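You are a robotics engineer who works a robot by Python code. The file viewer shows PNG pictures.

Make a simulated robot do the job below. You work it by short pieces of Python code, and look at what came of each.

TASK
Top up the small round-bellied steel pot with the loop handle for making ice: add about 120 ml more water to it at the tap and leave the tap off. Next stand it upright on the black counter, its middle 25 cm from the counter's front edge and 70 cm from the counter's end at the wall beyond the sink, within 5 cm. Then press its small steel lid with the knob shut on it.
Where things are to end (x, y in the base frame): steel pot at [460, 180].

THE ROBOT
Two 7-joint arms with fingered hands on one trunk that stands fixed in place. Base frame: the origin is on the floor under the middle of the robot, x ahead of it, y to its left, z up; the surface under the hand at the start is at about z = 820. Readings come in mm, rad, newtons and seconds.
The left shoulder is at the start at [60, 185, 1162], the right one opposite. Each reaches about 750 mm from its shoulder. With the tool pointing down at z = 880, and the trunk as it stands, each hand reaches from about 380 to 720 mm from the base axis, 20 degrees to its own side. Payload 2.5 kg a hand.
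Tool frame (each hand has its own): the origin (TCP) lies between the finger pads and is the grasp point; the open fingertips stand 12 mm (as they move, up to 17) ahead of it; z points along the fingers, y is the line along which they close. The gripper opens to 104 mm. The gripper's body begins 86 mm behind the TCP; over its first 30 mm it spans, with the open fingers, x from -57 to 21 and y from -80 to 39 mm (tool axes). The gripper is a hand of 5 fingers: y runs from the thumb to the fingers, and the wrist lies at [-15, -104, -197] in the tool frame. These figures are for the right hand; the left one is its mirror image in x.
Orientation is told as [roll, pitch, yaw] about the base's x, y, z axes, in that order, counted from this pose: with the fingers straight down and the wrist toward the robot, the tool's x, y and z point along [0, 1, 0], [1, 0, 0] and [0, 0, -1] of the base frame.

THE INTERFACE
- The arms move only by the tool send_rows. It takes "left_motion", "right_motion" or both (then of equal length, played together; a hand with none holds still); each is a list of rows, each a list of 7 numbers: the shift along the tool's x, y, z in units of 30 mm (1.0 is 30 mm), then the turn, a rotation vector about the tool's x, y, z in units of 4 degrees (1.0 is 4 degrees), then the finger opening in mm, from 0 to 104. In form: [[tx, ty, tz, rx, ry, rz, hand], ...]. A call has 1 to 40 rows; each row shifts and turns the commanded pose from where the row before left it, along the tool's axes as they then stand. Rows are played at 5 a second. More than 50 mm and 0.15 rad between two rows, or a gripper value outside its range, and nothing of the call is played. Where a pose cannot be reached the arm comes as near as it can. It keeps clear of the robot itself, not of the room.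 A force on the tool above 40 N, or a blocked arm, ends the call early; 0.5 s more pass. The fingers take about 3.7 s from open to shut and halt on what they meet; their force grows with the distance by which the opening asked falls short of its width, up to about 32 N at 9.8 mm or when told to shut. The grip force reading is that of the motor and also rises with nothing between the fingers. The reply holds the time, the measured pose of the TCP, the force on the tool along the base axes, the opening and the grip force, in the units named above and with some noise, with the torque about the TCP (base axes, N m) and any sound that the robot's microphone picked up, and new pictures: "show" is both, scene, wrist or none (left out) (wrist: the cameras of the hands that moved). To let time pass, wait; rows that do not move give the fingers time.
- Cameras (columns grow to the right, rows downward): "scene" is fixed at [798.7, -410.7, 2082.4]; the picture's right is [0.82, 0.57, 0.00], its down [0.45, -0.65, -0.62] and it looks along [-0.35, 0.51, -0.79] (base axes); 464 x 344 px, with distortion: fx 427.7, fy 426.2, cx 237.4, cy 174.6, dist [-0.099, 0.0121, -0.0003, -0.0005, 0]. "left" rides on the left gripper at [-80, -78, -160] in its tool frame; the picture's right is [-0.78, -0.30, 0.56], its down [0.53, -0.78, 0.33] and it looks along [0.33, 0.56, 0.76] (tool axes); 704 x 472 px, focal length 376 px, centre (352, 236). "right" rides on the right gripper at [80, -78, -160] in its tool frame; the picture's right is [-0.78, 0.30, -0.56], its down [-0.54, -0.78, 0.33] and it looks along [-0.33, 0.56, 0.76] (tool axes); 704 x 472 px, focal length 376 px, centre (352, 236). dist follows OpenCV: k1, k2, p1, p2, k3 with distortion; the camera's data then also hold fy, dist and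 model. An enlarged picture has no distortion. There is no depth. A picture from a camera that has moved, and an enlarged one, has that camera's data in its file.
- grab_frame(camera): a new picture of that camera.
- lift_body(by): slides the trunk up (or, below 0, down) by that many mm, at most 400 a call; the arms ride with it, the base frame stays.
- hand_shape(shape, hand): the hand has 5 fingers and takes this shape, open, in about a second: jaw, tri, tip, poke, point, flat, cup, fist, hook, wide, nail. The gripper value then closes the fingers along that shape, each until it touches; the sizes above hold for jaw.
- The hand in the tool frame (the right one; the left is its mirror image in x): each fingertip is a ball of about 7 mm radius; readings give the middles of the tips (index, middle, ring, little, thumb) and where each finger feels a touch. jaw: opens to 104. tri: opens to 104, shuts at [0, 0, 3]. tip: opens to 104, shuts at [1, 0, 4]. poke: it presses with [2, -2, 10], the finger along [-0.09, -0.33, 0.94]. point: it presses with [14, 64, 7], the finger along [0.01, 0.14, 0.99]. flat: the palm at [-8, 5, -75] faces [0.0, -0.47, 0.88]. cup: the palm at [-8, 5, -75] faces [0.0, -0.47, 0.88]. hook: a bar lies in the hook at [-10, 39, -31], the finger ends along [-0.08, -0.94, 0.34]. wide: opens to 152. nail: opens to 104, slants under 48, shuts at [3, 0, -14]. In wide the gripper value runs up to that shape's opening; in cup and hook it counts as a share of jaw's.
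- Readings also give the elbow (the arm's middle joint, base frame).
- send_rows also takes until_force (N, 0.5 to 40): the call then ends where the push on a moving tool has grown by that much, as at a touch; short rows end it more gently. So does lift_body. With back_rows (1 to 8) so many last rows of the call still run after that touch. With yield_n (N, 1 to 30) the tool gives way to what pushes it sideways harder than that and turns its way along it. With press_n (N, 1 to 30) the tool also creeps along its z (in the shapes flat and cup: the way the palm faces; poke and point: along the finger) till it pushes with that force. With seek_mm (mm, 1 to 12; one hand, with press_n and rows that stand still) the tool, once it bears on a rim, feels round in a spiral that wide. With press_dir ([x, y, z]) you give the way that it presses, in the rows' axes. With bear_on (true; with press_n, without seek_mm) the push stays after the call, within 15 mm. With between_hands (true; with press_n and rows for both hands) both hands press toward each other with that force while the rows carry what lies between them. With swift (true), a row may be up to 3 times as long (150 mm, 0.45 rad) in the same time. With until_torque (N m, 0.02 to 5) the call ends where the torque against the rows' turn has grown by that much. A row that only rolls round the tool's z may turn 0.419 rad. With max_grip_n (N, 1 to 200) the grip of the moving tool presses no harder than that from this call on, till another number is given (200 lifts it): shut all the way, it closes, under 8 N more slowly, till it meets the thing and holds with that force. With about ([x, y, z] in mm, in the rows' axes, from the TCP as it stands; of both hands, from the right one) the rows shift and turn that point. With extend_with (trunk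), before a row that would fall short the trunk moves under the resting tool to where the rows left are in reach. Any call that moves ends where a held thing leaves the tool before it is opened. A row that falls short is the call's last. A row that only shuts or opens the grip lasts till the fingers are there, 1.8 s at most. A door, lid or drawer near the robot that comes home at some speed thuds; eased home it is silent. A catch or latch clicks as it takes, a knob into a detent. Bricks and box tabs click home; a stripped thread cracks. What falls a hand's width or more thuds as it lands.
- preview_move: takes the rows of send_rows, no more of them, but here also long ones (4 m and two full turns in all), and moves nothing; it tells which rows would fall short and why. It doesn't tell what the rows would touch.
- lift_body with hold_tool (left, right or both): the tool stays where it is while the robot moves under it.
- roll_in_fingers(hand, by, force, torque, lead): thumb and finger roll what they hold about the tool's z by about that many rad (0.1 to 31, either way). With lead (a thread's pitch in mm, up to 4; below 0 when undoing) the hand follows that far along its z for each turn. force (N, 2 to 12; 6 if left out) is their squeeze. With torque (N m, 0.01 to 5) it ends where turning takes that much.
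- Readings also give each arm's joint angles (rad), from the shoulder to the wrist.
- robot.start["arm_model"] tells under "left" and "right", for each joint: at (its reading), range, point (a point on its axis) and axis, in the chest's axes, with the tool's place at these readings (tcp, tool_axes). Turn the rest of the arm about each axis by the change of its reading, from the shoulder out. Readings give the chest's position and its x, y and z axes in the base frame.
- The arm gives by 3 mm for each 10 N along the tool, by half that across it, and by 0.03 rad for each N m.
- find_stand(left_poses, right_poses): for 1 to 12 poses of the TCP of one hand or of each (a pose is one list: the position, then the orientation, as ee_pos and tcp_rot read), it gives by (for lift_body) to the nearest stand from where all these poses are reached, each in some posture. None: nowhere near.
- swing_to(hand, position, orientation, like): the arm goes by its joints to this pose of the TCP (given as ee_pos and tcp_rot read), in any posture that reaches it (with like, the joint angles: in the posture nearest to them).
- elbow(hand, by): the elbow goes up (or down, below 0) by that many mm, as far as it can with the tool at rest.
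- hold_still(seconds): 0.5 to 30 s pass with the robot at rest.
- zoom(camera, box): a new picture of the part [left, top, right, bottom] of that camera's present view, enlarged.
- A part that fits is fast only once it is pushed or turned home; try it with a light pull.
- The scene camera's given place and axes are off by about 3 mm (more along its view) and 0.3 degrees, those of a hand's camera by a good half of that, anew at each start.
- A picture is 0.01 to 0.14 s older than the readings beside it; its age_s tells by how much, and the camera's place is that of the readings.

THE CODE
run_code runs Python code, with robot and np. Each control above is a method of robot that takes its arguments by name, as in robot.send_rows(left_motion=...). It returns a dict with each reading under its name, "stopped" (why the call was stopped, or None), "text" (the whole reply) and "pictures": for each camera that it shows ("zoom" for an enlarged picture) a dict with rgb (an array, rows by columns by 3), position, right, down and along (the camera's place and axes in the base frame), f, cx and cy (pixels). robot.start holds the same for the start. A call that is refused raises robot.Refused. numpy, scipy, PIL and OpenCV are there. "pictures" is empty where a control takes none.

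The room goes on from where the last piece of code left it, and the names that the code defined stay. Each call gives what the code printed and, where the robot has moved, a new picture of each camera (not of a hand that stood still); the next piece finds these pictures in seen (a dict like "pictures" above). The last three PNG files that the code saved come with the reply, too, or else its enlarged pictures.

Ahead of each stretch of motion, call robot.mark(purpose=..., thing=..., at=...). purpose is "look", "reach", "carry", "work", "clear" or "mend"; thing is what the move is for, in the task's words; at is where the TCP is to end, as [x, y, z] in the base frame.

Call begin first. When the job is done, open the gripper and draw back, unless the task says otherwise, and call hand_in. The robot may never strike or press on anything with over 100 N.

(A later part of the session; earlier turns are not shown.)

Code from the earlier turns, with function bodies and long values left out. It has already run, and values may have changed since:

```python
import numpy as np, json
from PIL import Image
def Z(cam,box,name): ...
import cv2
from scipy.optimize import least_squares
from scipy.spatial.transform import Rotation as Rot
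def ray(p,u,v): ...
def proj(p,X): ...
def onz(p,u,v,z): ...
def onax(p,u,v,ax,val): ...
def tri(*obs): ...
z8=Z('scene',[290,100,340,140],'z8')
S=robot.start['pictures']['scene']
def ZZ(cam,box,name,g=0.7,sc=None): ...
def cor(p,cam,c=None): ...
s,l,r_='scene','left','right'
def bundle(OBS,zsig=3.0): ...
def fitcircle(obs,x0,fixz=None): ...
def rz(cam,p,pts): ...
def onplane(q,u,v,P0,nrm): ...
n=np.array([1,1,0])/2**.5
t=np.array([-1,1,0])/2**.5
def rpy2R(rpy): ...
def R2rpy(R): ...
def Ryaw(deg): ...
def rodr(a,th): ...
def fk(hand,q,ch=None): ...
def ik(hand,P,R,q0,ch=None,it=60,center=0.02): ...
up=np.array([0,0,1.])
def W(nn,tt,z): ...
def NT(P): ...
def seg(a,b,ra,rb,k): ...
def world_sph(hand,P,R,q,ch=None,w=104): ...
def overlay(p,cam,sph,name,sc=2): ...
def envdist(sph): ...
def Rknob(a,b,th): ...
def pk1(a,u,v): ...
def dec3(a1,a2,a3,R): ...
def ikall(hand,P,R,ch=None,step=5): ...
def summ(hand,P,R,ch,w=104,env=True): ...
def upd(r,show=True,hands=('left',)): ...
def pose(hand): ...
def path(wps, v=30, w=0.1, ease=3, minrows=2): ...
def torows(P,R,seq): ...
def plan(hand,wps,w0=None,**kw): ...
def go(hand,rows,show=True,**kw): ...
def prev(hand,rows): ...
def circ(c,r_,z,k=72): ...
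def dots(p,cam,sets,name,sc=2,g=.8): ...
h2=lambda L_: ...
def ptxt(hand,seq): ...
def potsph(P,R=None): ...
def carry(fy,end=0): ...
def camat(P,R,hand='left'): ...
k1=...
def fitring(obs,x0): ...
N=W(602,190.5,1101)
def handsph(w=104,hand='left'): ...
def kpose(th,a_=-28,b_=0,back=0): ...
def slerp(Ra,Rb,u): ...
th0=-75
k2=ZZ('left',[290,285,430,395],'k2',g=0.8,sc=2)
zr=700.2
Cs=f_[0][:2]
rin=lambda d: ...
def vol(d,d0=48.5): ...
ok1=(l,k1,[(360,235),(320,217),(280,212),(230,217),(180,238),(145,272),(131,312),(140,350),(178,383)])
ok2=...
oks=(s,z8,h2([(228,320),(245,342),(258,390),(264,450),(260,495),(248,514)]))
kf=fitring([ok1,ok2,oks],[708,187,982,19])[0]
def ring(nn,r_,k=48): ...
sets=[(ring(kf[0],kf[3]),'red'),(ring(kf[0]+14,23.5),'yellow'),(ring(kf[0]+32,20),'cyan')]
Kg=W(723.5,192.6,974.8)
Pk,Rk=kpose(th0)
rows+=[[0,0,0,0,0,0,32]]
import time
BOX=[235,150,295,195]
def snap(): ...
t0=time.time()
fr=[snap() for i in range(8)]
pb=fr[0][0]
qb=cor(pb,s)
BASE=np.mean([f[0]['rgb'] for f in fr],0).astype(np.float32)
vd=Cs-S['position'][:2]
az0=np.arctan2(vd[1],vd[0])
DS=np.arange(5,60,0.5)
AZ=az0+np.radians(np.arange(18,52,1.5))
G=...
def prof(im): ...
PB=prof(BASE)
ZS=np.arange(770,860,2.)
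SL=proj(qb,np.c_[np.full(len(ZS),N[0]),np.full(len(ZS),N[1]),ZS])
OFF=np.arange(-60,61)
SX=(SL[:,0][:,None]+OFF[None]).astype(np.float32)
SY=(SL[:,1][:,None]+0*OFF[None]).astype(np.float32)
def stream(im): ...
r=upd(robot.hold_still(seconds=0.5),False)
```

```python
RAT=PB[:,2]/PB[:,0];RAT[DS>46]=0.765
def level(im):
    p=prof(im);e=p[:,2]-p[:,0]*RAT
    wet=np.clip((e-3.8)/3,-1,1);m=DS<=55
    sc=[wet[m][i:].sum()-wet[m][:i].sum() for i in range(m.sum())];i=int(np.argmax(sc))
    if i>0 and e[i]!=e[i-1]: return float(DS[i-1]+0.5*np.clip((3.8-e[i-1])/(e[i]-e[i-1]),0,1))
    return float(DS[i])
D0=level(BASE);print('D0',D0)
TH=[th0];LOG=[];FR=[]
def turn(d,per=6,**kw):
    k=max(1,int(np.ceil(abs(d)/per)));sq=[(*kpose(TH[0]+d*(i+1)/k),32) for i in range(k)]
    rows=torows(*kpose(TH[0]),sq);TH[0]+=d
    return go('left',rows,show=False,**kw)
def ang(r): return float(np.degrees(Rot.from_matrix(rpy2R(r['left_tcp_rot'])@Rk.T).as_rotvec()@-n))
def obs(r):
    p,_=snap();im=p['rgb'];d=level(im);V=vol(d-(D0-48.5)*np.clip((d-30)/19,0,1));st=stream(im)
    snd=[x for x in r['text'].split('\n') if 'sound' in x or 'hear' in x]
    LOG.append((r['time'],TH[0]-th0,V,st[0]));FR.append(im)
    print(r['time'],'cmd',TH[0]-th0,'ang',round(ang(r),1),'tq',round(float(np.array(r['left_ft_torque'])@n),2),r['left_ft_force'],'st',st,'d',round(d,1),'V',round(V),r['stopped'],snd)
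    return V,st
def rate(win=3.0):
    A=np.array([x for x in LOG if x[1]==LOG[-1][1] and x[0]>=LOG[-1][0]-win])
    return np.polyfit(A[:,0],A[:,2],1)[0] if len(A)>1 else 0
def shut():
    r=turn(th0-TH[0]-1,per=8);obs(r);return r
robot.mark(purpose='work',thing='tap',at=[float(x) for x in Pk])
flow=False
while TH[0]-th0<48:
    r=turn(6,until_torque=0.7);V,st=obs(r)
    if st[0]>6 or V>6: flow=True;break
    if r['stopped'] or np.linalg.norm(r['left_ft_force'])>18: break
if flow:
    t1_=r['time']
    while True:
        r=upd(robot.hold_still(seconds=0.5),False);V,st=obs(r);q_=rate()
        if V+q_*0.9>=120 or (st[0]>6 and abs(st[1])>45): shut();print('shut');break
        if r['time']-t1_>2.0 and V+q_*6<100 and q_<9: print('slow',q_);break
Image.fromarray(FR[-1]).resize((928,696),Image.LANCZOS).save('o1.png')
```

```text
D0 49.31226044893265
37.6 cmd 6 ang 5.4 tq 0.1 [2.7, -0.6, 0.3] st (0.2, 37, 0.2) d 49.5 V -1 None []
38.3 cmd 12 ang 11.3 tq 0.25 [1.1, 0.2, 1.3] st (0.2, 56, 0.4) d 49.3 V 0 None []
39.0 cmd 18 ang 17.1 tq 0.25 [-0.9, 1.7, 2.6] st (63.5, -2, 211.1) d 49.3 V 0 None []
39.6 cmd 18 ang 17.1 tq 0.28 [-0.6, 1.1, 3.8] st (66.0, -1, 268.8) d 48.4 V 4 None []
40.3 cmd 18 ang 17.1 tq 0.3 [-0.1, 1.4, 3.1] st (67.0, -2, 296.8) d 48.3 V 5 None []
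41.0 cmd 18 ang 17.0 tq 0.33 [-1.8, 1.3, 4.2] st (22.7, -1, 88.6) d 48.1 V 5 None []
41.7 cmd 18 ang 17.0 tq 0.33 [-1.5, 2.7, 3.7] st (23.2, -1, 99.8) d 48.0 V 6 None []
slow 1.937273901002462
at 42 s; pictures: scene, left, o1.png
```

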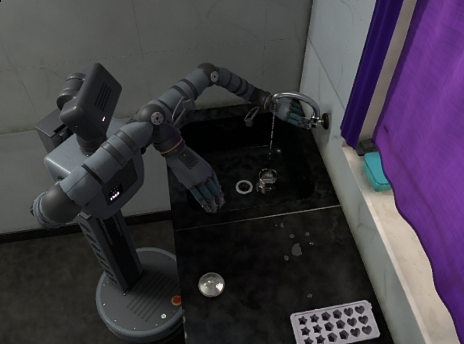

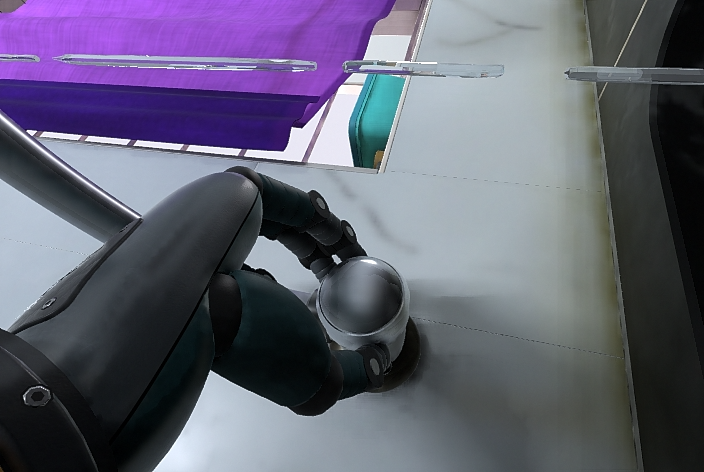

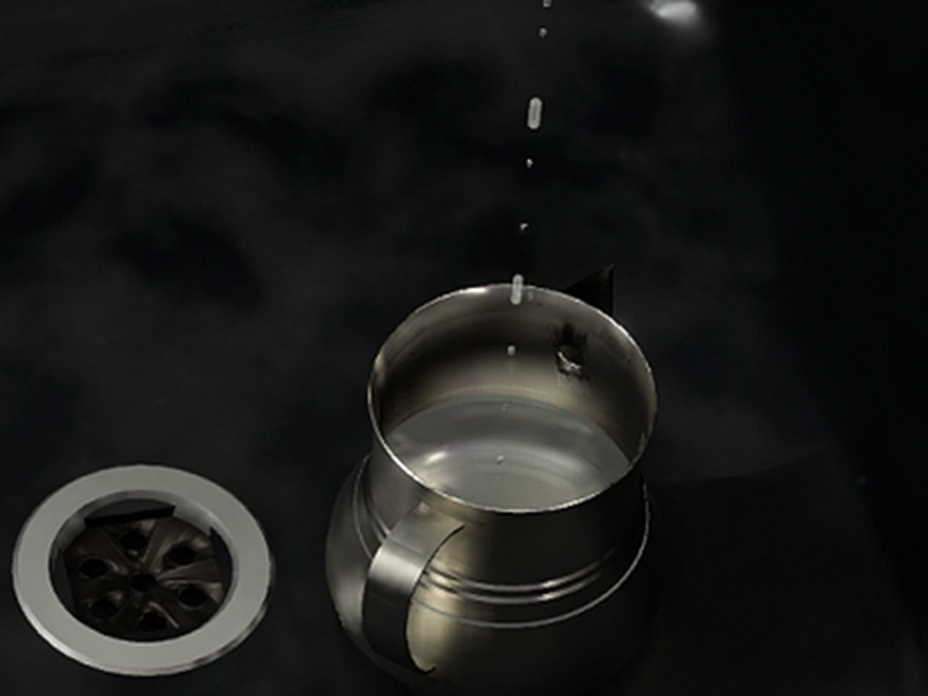

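```python
r=turn(5,until_torque=0.7);V,st=obs(r);t1_=r['time']
while True:
    r=upd(robot.hold_still(seconds=0.8),False);V,st=obs(r);q_=rate(4)
    if V+q_*0.9>=120: shut();print('shut');break
    if q_<9 and V+q_*5<112 and (V>55 or r['time']-t1_>10): print('slow',q_);break
dots(dict(pb,rgb=FR[-1]),s,[(circ(Cs,rin(20),zr-20,36),'cyan')],'o1',g=0.7)
```

```text
45.9 cmd 23 ang 22.1 tq 0.3 [-3.0, 0.4, 4.3] st (19.5, 36, 147.3) d 46.2 V 14 None []
46.9 cmd 23 ang 22.0 tq 0.3 [-1.3, 2.4, 4.7] st (19.6, 11, 152.8) d 45.6 V 17 None []
47.9 cmd 23 ang 22.0 tq 0.28 [-2.5, 1.7, 4.6] st (40.4, 3, 265.8) d 45.0 V 19 None []
48.8 cmd 23 ang 21.9 tq 0.29 [-2.4, 1.5, 4.1] st (32.8, 3, 260.5) d 44.1 V 23 None []
49.8 cmd 23 ang 21.9 tq 0.25 [-3.2, 1.6, 4.8] st (21.1, -7, 154.3) d 43.1 V 27 None []
50.8 cmd 23 ang 22.1 tq 0.26 [-2.8, 3.1, 4.5] st (52.1, 7, 533.1) d 41.7 V 33 None []
51.7 cmd 23 ang 22.1 tq 0.22 [-1.6, 1.7, 4.5] st (29.8, -5, 287.5) d 40.3 V 39 None []
52.7 cmd 23 ang 22.4 tq 0.23 [-3.2, 1.3, 5.2] st (13.5, -5, 98.0) d 27.6 V 89 None []
53.7 cmd 23 ang 22.4 tq 0.19 [-2.6, 2.2, 5.9] st (27.9, 8, 257.5) d 37.7 V 49 None []
54.7 cmd 23 ang 22.4 tq 0.24 [-2.7, 2.3, 4.5] st (27.7, 8, 258.5) d 36.8 V 53 None []
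55.6 cmd 23 ang 22.4 tq 0.21 [-4.0, 1.2, 4.6] st (27.7, 8, 256.8) d 35.7 V 57 None []
slow 0.025985496152355344
at 56 s; pictures: scene, left, o1.png
```

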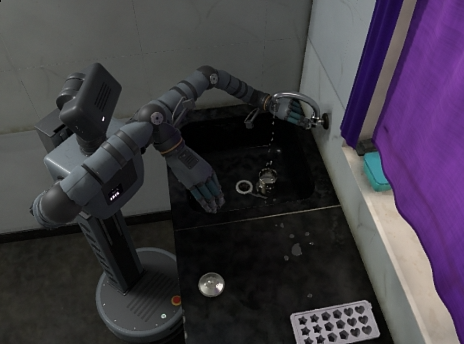

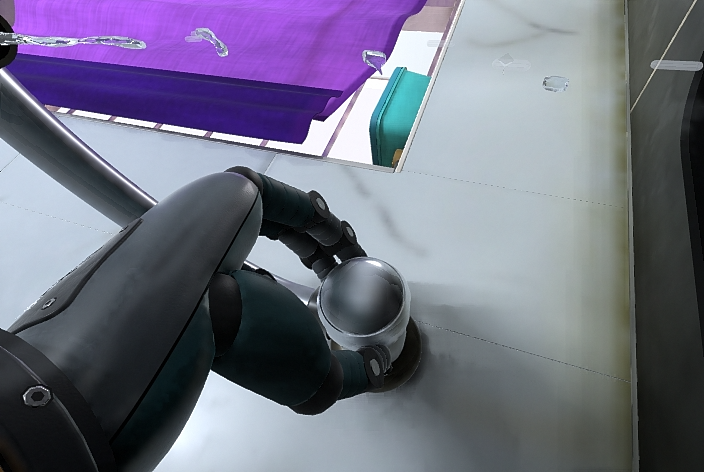

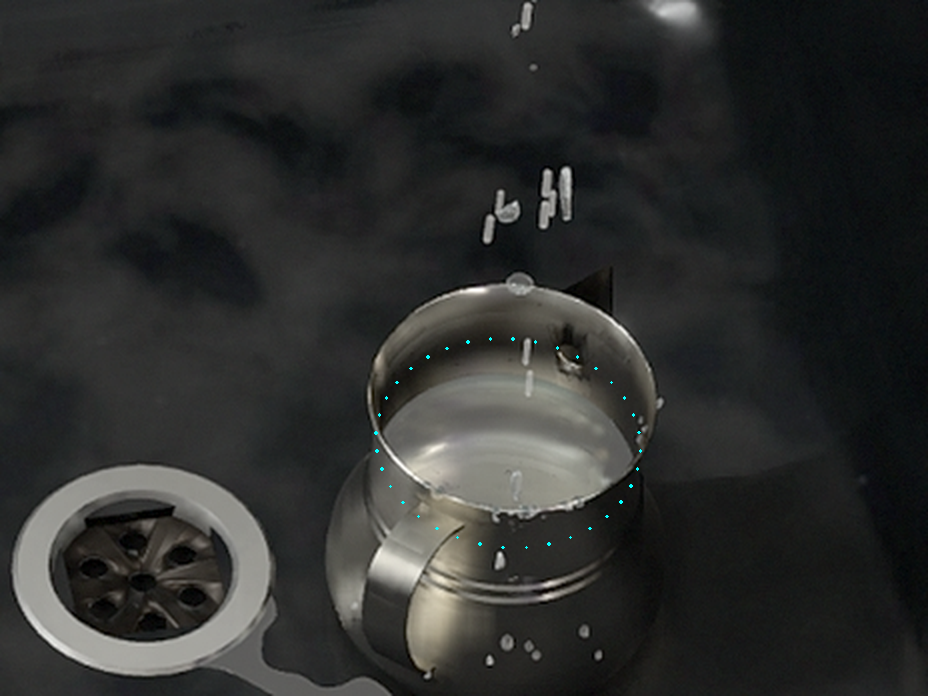

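```python
def prof2(im): return cv2.remap(im.astype(np.float32),G[...,0],G[...,1],cv2.INTER_LINEAR)
def prof(im): return np.median(prof2(im),1)
r=turn(-5.5);V,st=obs(r);t1_=r['time'];i0=len(FR)
while True:
    r=upd(robot.hold_still(seconds=0.8),False);V,st=obs(r)
    Vm=np.median([x[2] for x in LOG[-3:]])
    if Vm>=114: shut();print('shut');break
    if r['time']-t1_>3.5: break
def sheet(ims,name,crop=(150,40,370,348),g=0.7,sc=1.6):
    a=np.hstack([im[crop[1]:crop[3],crop[0]:crop[2]] for im in ims]);im=Image.fromarray((255*(a/255.)**g).astype(np.uint8));im.resize((int(im.width*sc),int(im.height*sc)),Image.LANCZOS).save(name+'.png')
sheet(FR[-4:],'o2')
dots(dict(pb,rgb=FR[-1]),s,[(circ(Cs,rin(20),zr-20,36),'cyan')],'o1',g=0.7)
```

```text
59.9 cmd 17.5 ang 17.1 tq 0.04 [-1.6, 2.7, 4.4] st (18.4, 18, 152.5) d 30.8 V 77 None []
60.9 cmd 17.5 ang 17.4 tq -0.06 [-2.2, 2.4, 5.1] st (18.3, 18, 152.3) d 29.0 V 84 None []
61.9 cmd 17.5 ang 17.6 tq -0.17 [-0.8, 2.7, 4.2] st (18.0, 18, 150.2) d 27.9 V 88 None []
62.9 cmd 17.5 ang 17.6 tq -0.2 [-1.3, 3.2, 3.4] st (18.2, 18, 152.4) d 26.5 V 94 None []
63.8 cmd 17.5 ang 17.6 tq -0.22 [-1.3, 2.5, 3.7] st (18.3, 18, 153.7) d 25.2 V 99 None []
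at 64 s; pictures: scene, left, o2.png, o1.png
```

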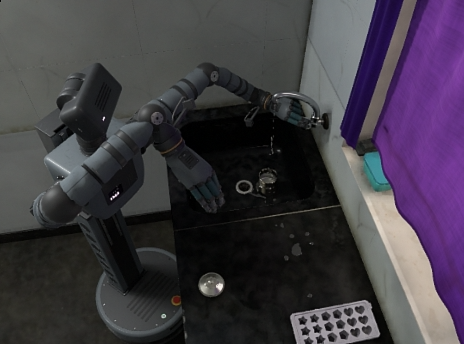

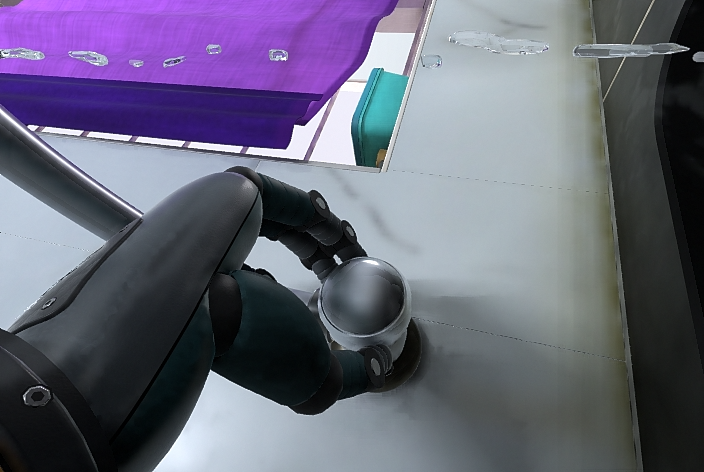

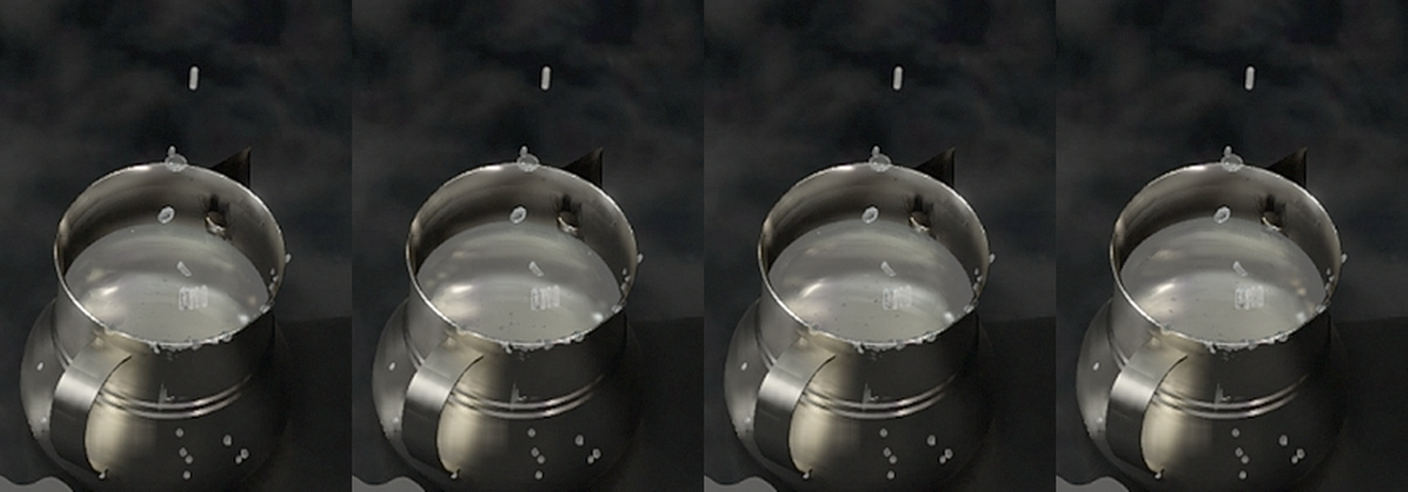

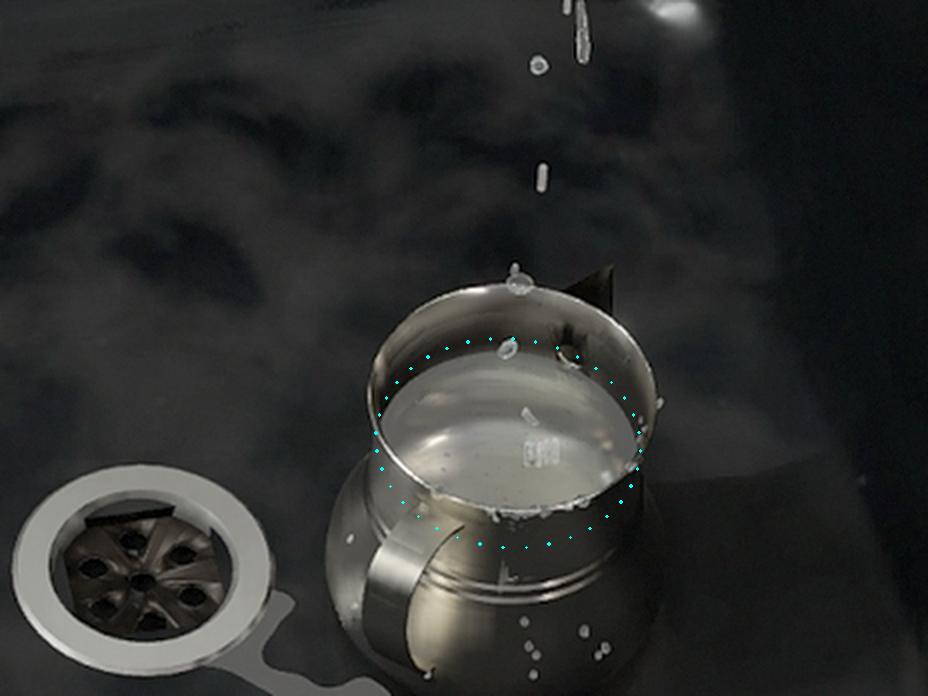

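```python
r=turn(-12-(TH[0]-th0),per=8.4);obs(r)
r=upd(robot.hold_still(seconds=0.5),False);V,st=obs(r)
k=0
while st[0]>6 and k<2 and float(np.array(r['left_ft_torque'])@n)>-0.5:
    r=turn(-4);r=upd(robot.hold_still(seconds=0.5),False);V,st=obs(r);k+=1
r=upd(robot.hold_still(seconds=0.8));V,st=obs(r)
dots(dict(pb,rgb=FR[-1]),s,[(circ(Cs,rin(20),zr-20,36),'cyan')],'o1',g=0.7)
```

```text
69.0 cmd -12.0 ang -11.3 tq -0.36 [-1.3, -1.3, 9.8] st (0.3, -50, 1.6) d 19.6 V 121 None []
69.5 cmd -12.0 ang -11.4 tq -0.26 [-0.6, -2.2, 11.3] st (0.2, 24, 0.1) d 19.6 V 121 None []
time: 70.3
left_ee_pos: [373.6, 644.7, 983.4]
left_tcp_rot: [1.093, -0.063, -0.783]
left_ft_force: [0.9, -1.0, 10.7]
left_mean force: [0.11, 0.0, 11.58]
left_ft_torque: [-0.17, -0.2, 0.03]
left_width: 36.7
left_grasp_force: 14.6
left_shape: tri
left_fingertips: [[-8.6, 25.9, 4.3], [8.9, 22.0, 4.3], [25.2, -5.1, -66.6], [36.8, -6.0, -70.4], [1.5, -26.7, 2.6]]
left_touch: [[-9.1, 21.7, 3.7], [6.0, 18.1, 3.7], -, -, [0.0, -22.0, 3.2]]
left_joint angles: [-0.326, 2.035, -1.026, 1.304, 1.459, 0.998, -0.447]
left_elbow: [102.1, 435.8, 1258.3]
chest position: [2.0, 0.9, 1162.1]
70.3 cmd -12.0 ang -11.4 tq -0.26 [0.9, -1.0, 10.7] st (0.2, 16, -0.6) d 19.7 V 121 None []
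at 70 s; pictures: scene, left, o1.png
```

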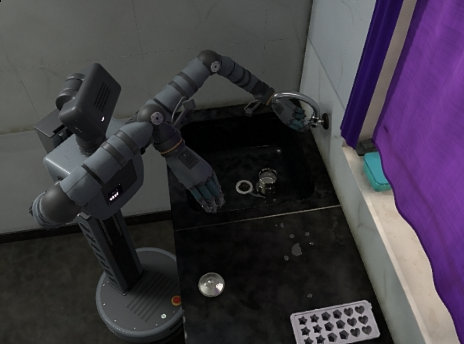

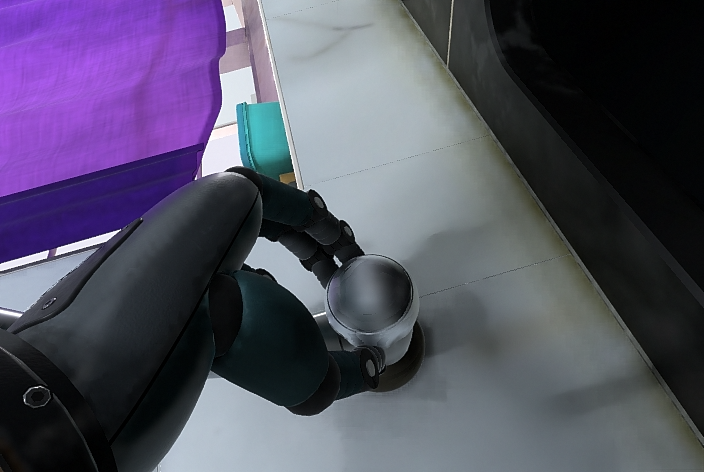

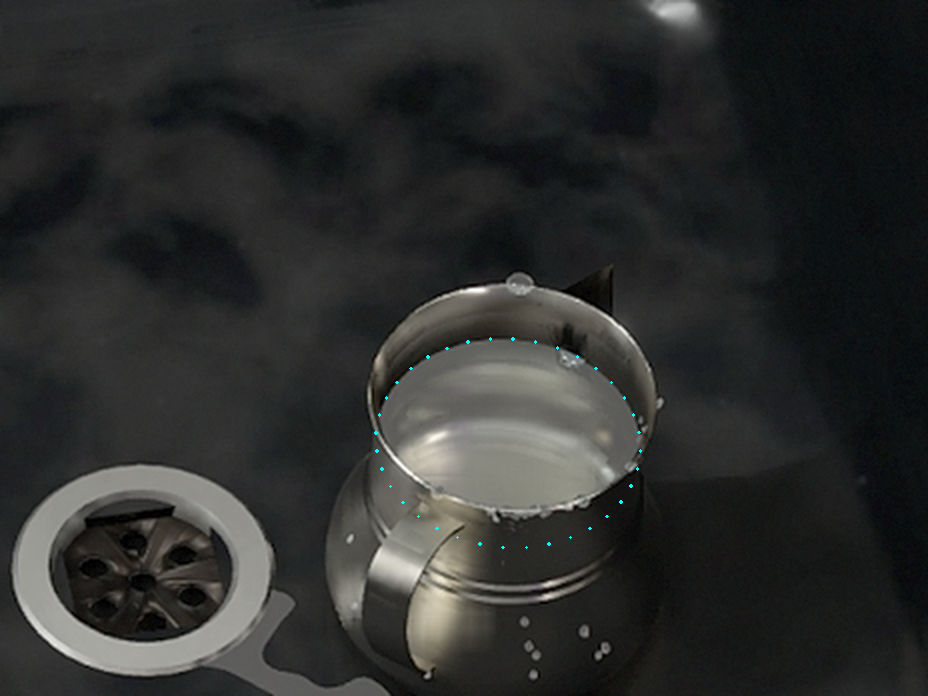

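```python
z8b=ZZ('scene',[290,100,340,140],'z8b',g=0.5)
k3=ZZ('left',[300,240,460,390],'k3',g=0.8,sc=2)
a=np.hstack([z8['rgb'][120:290,70:260],z8b['rgb'][120:290,70:260]]);Image.fromarray((255*(a/255.)**.7).astype(np.uint8)).resize((380*4,170*4),Image.LANCZOS).save('o1.png')
```

```text
at 70 s; pictures: z8b.png, k3.png, o1.png
```

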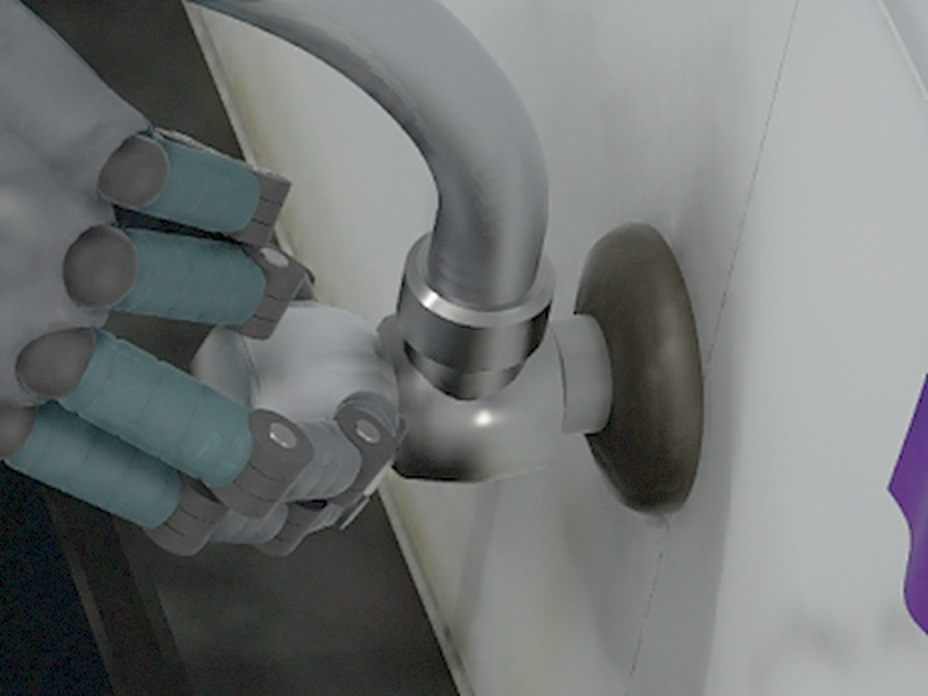

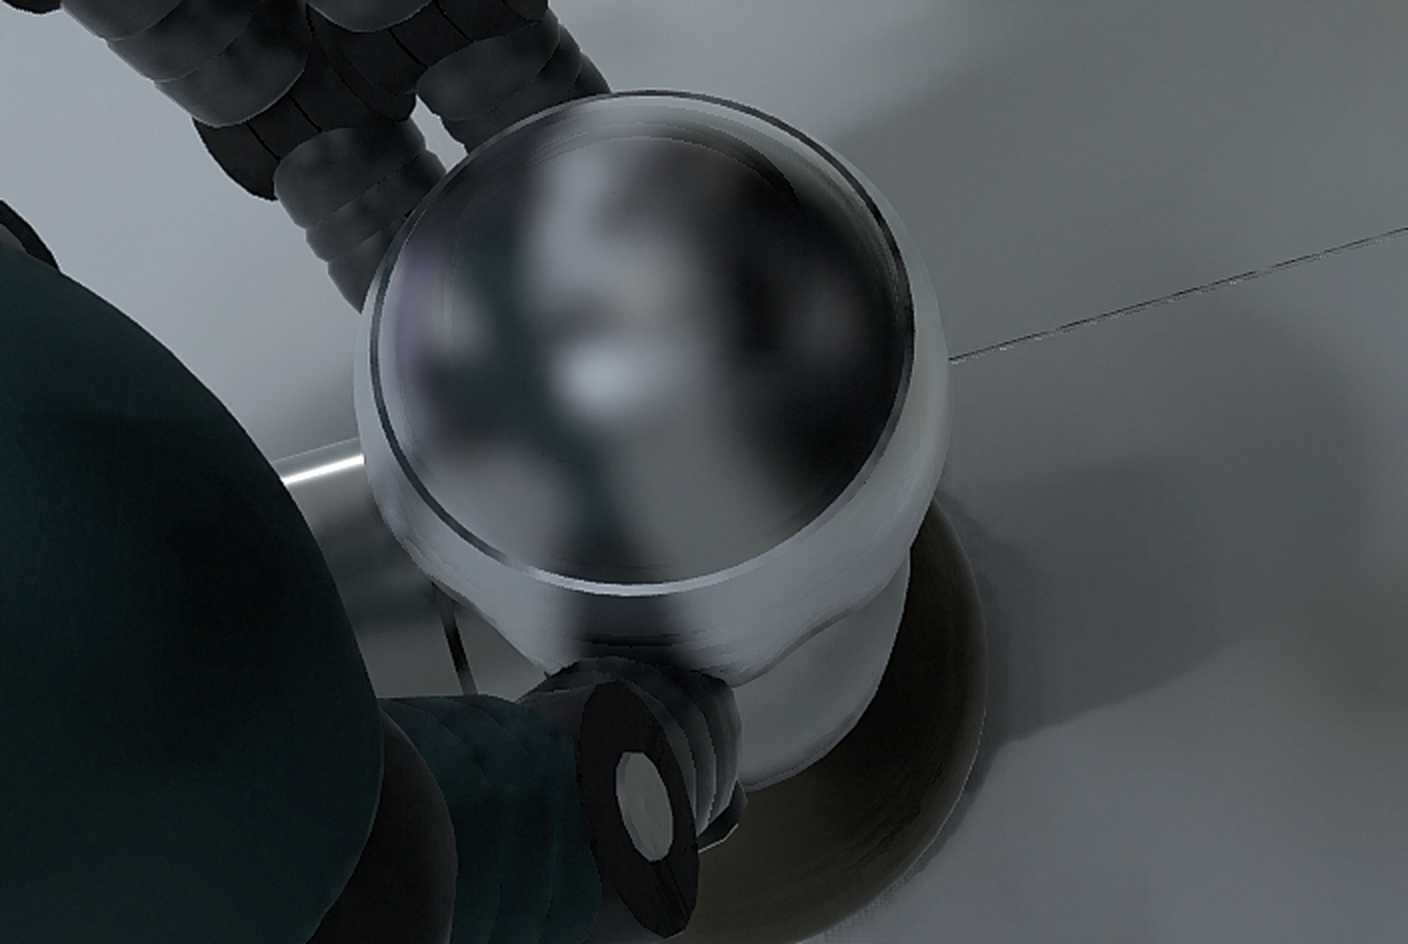

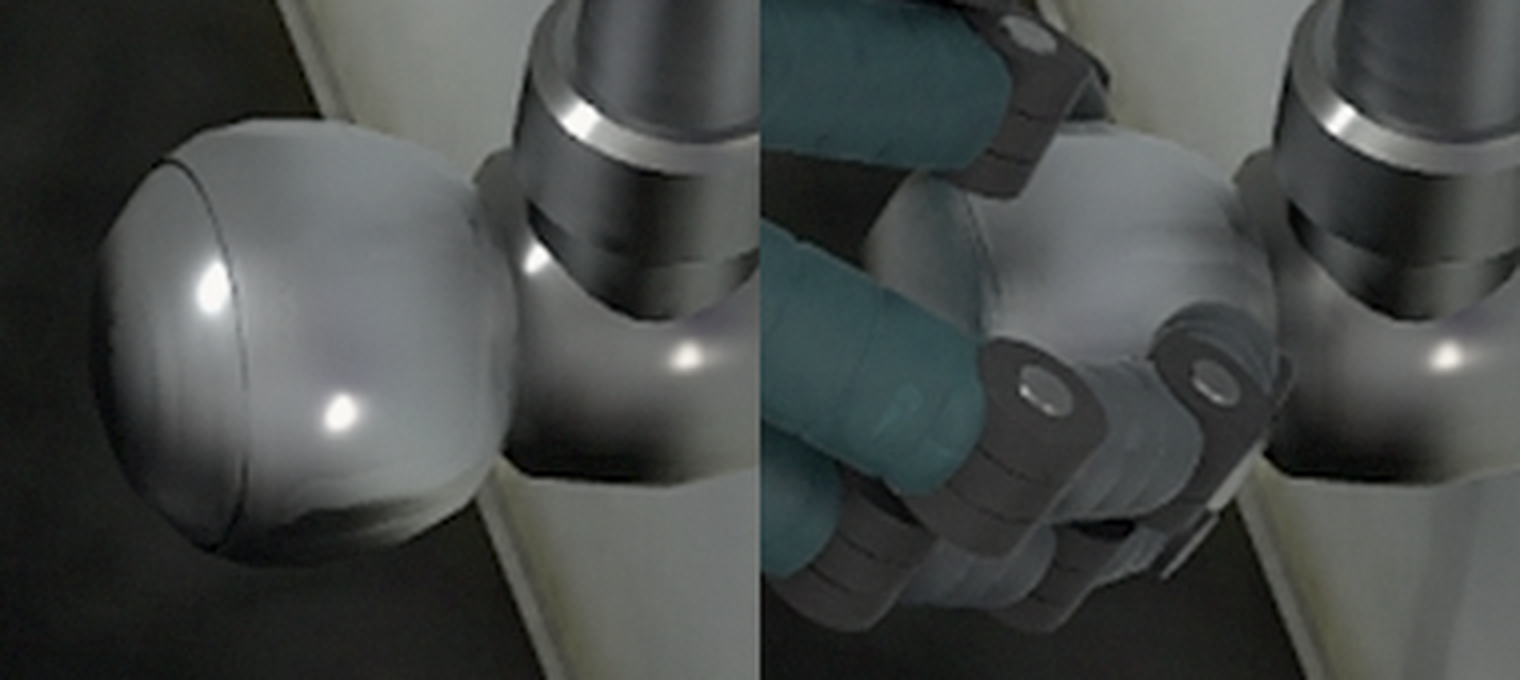

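```python
def fitring_r(o,rr=20.8):
    cam,p,pts=o;q=cor(p,cam)
    def res(x):
        return [np.hypot(*(NT(onplane(q,u,v,n*x[0],n))[1:]-x[1:]))-rr for u,v in pts]
    so=least_squares(res,[709,192,975]);return so.x
ok3=(l,k3,h2([(650,92),(760,113),(850,180),(900,265),(913,340),(890,440),(820,525),(730,575),(630,590),(520,565),(430,500),(385,425),(375,330),(410,220),(480,145),(560,105)]))
outs=[]
for o in (ok2,ok3):
    c=fitring_r(o);print(c)
    A=np.radians(np.arange(-150,60,0.15));Rr=np.arange(18,28,0.04)
    X=n*(c[0]+19)+t*(c[1]+Rr[:,None,None]*np.cos(A)[None,:,None])+up*(c[2]+Rr[:,None,None]*np.sin(A)[None,:,None])
    uv=proj(cor(o[1],l),X.reshape(-1,3)).reshape(len(Rr),len(A),2).astype(np.float32)
    outs.append(cv2.remap(o[1]['rgb'],uv[...,0],uv[...,1],cv2.INTER_CUBIC))
a=np.vstack(outs);a=np.clip((a.astype(float)-30)*2.6,0,255).astype(np.uint8)
for k in range(0,1400,100): a[::6,k]=[255,0,0]
Image.fromarray(a).save('o1.png')
```

```text
[707.81  193.249 974.82 ]
[707.811 193.238 975.286]
at 70 s; pictures: o1.png
```

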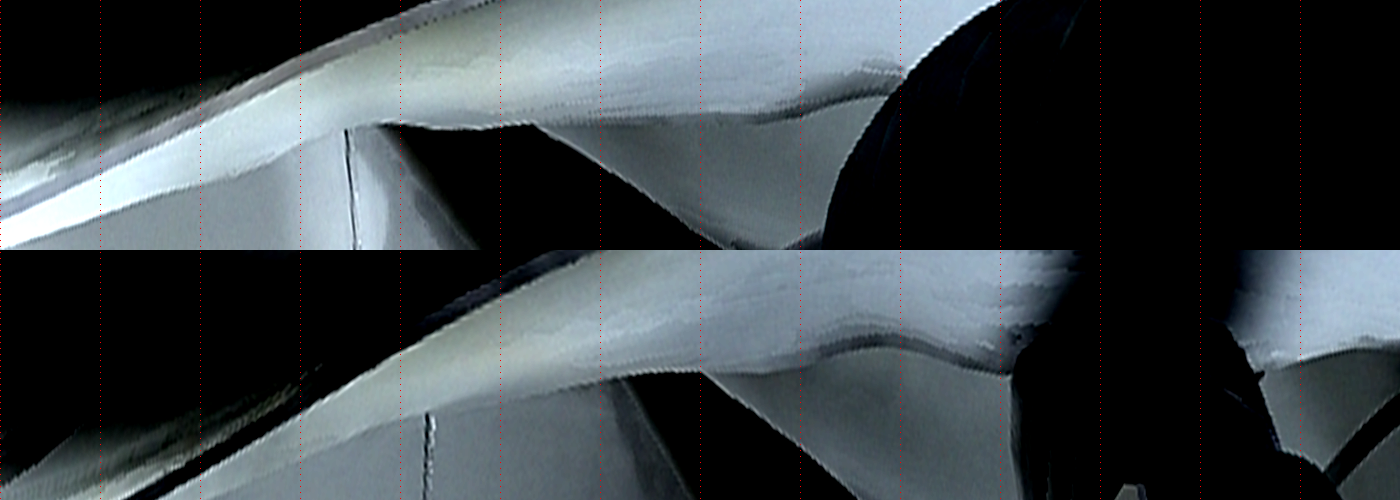

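```python
sq=[(*kpose(TH[0]),27)]+[(*kpose(TH[0]-2*(i+1)),27) for i in range(3)]
rows=torows(*kpose(TH[0]),sq);TH[0]-=6
r=go('left',rows,max_grip_n=30,until_torque=0.35);obs(r)
k4=ZZ('left',[300,240,460,390],'k4',g=0.8,sc=2)
```

```text
time: 71.6
left_ee_pos: [375.5, 644.5, 985.1]
left_tcp_rot: [1.095, 0.04, -0.788]
left_ft_force: [-0.2, 0.4, 12.1]
left_ft_torque: [-0.23, -0.25, -0.02]
left_width: 32.6
left_grasp_force: 15.0
left_shape: tri
left_fingertips: [[-6.5, 24.4, 3.8], [9.2, 19.9, 4.3], [24.8, -4.0, -66.6], [36.8, -6.0, -70.4], [-0.9, -27.8, 3.2]]
left_touch: [[-7.2, 20.3, 3.2], [6.2, 16.2, 4.9], -, -, [-2.5, -23.5, 3.8]]
left_joint angles: [-0.335, 2.089, -1.014, 1.351, 1.457, 0.925, -0.506]
left_elbow: [108.3, 427.4, 1268.7]
left joints allow a turn about the tool's z of: [1.571, -2.269]
chest position: [1.7, 0.8, 1162.1]
71.6 cmd -18.0 ang -17.3 tq -0.34 [-0.2, 0.4, 12.1] st (0.3, 48, 0.5) d 20.5 V 118 None []
at 72 s; pictures: scene, left, k4.png
```

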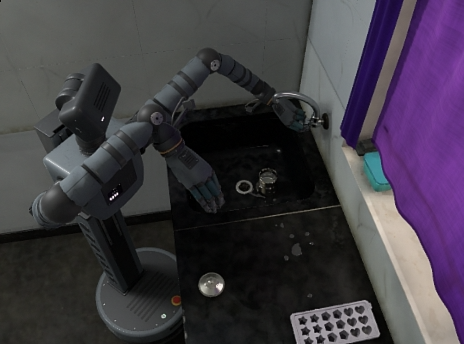

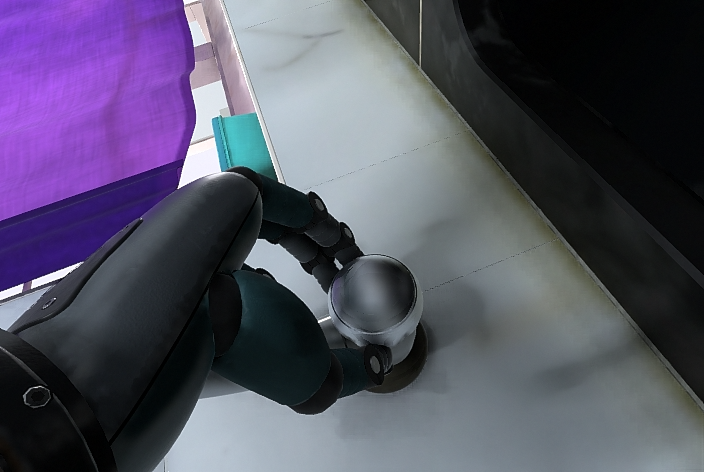

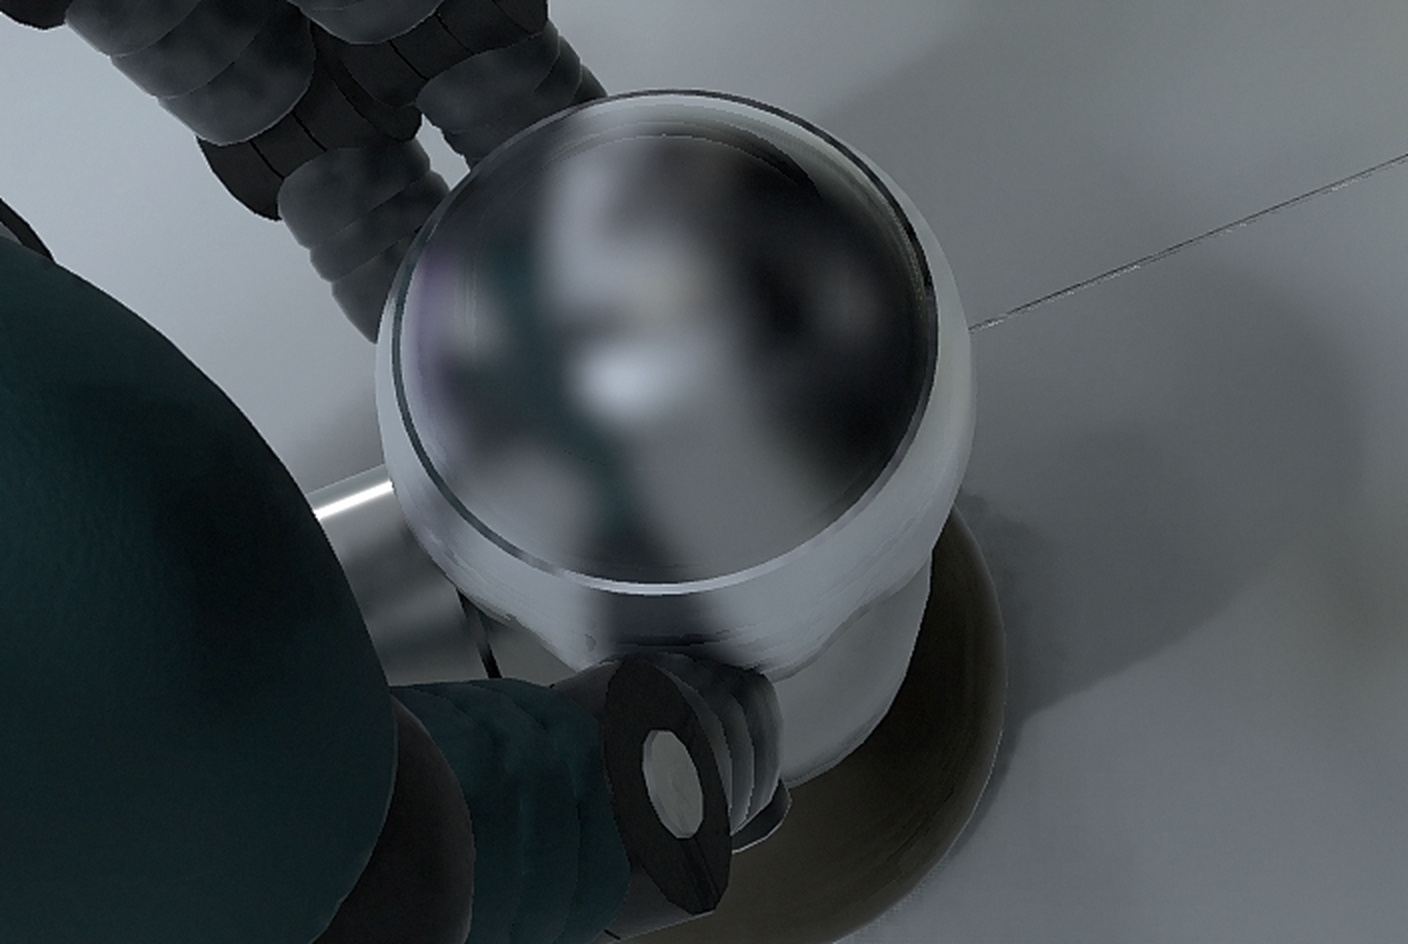

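```python
ok4=(l,k4,h2([(670,92),(780,112),(870,178),(922,262),(936,338),(912,438),(842,523),(752,574),(650,589),(540,565),(452,500),(406,425),(397,330),(432,220),(502,145),(582,104)]))
def unwrap(os_):
    outs=[]
    for o in os_:
        c=fitring_r(o);print(c)
        A=np.radians(np.arange(-90,120,0.15));Rr=np.arange(18,28,0.04)
        X=n*(c[0]+19)+t*(c[1]+Rr[:,None,None]*np.cos(A)[None,:,None])+up*(c[2]+Rr[:,None,None]*np.sin(A)[None,:,None])
        uv=proj(cor(o[1],l),X.reshape(-1,3)).reshape(len(Rr),len(A),2).astype(np.float32)
        outs.append(cv2.remap(o[1]['rgb'],uv[...,0],uv[...,1],cv2.INTER_CUBIC))
    a=np.vstack(outs);a=np.clip((a.astype(float)-30)*2.6,0,255).astype(np.uint8)
    for k in range(0,1400,100): a[::6,k]=[255,0,0]
    Image.fromarray(a).save('o1.png')
unwrap((ok2,ok3,ok4))
```

```text
[707.81  193.249 974.82 ]
[707.811 193.238 975.286]
[708.638 192.218 974.9  ]
at 72 s; pictures: o1.png
```

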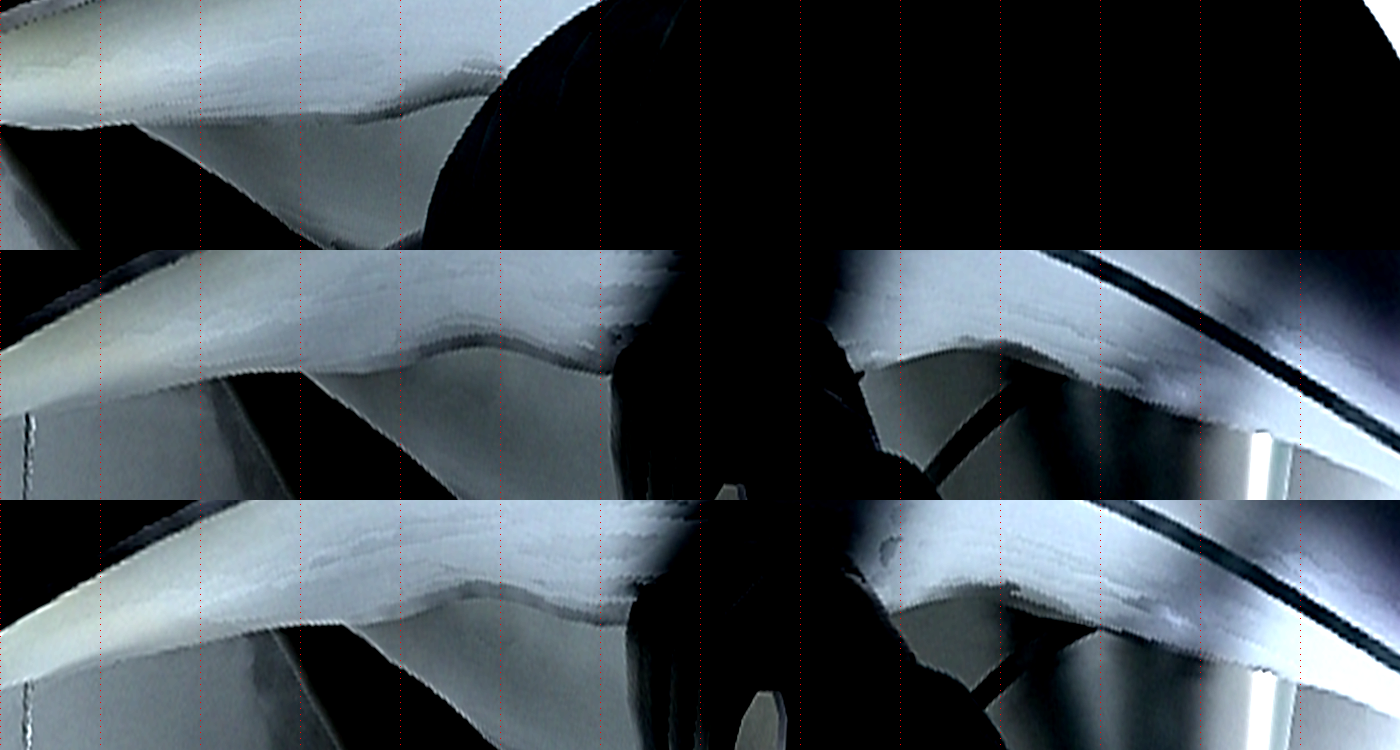

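```python
Pc,Rc=kpose(TH[0])
Pgr=np.array([291.,560,687.0]);Rgr=Ryaw(25)
sD=path([(Pc,Rc,74),(Pc-n*45-up*10,Rc,80),(W(630,198,900),slerp(Rgr,Rc,.70),90),(W(600,196,800),slerp(Rgr,Rc,.22),100),(Pgr+[0,0,45],Rgr,104)],v=36,w=0.13,ease=3)
print([ (envdist(world_sph('left',p,r,None,None,wd))['tap'],envdist(world_sph('left',p,r,None,None,wd))['knob']) for p,r,wd in sD])
print(len(sD),ptxt('left',sD+[(Pgr,Rgr,100)]))
Pgoal=np.array([460,180,896.])
def back(gy):
    f=lambda u:Ryaw(25+(gy-25)*u)
    return [(Pgr+[0,0,40],Rgr,50),(W(575,160,820),f(.1),50),(W(535,80,915),f(.35),50),(W(485,-80,940),f(.75),50),(Pgoal+[-8,14,26],f(.98),50),(Pgoal+[0,0,8],f(1),50)]
for gy in (-50,-40,-30,-15,0):
    print(gy,ptxt('left',sD+[(Pgr,Rgr,100)]+back(gy)+[(Pgoal,Ryaw(gy),50)]))
```

```text
[(22, 11), (20, 18), (32, 35), (48, 47), (60, 53), (70, 57), (83, 61), (95, 67), (103, 74), (105, 75), (107, 78), (112, 84), (121, 95), (134, 111), (144, 129), (151, 140), (153, 144)]
17 every row is in reach
-50 every row is in reach
-40 every row is in reach
-30 left hand would fall short: row 23, 24, 25 (row 23: joint 2, 5 at its end (1 is at the shoulder); short by 14.0 mm and 0.017 rad; another posture of the arm reaches the last pose; with extend_with the robot looks for a place from which the rows are in reach)
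-15 left hand would fall short: row 22, 23, 24, 25 (row 22: joint 2, 5 at its end (1 is at the shoulder); short by 12.0 mm and 0.017 rad; another posture of the arm reaches the last pose; with extend_with the robot looks for a place from which the rows are in reach)
0 left hand would fall short: row 22, 23, 24, 25 (row 22: joint 2, 5 at its end (1 is at the shoulder); short by 73.0 mm and 0.07 rad; another posture of the arm reaches the last pose; with extend_with the robot looks for a place from which the rows are in reach)
at 72 s; pictures: scene
```

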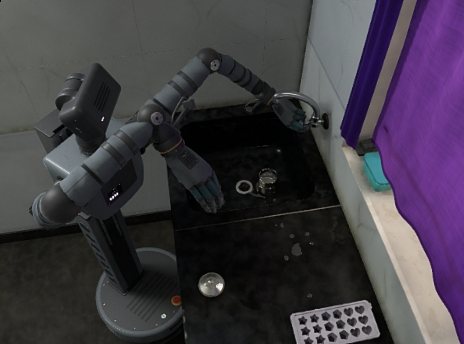

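```python
robot.mark(purpose='clear',thing='tap',at=[float(x) for x in Pc-n*45])
r=go('left',[[0,0,0,0,0,0,74]],show=False);print(r['left_width'],r['left_ee_pos'],Pc,r['left_ft_force'],r.get('left_touch'))
if r['left_width']>66:
    robot.mark(purpose='reach',thing='steel pot',at=[float(x) for x in Pgr])
    r=go('left',torows(Pc,Rc,sD))
    r=upd(robot.hold_still(seconds=1.0),False);obs(r);print(r['left_mean force'])
    a4=ZZ('left',[315,235,545,410],'a4',g=0.8,sc=2)
    z8b=ZZ('scene',[290,100,340,140],'z8b',g=0.5)
    a=np.hstack([z8['rgb'][120:290,70:260],z8b['rgb'][120:290,70:260]]);Image.fromarray((255*(a/255.)**.7).astype(np.uint8)).resize((380*3,170*3),Image.LANCZOS).save('z8b.png')
```

```text
75.2 [375.4, 645.9, 986.1] [373.279 645.535 976.441] [-0.4, -1.1, 0.3] None
time: 78.0
left_ee_pos: [290.0, 560.4, 732.5]
left_tcp_rot: [0.005, -0.001, 0.444]
left_ft_force: [0.1, -0.1, -0.6]
left_ft_torque: [0.02, 0.0, -0.05]
left_width: 101.2
left_grasp_force: 0.1
left_shape: tri
left_fingertips: [[-8.5, 58.1, 2.2], [8.1, 59.0, 4.2], [25.1, -6.7, -55.7], [37.1, -7.9, -61.9], [0.9, -59.3, 2.1]]
left_joint angles: [-0.138, 1.58, -0.932, 1.379, 2.218, 0.119, -0.26]
left_elbow: [68.8, 457.1, 1149.0]
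left joints allow a turn about the tool's z of: [0.0, 0.0]
chest position: [2.8, 2.3, 1162.8]
79.0 cmd -18.0 ang 25.6 tq 0.01 [-0.4, 0.8, 0.8] st (9.5, 37, 209.5) d 20.7 V 117 None []
[0.15, -0.17, 0.12]
at 79 s; pictures: scene, left, a4.png, z8b.png
```

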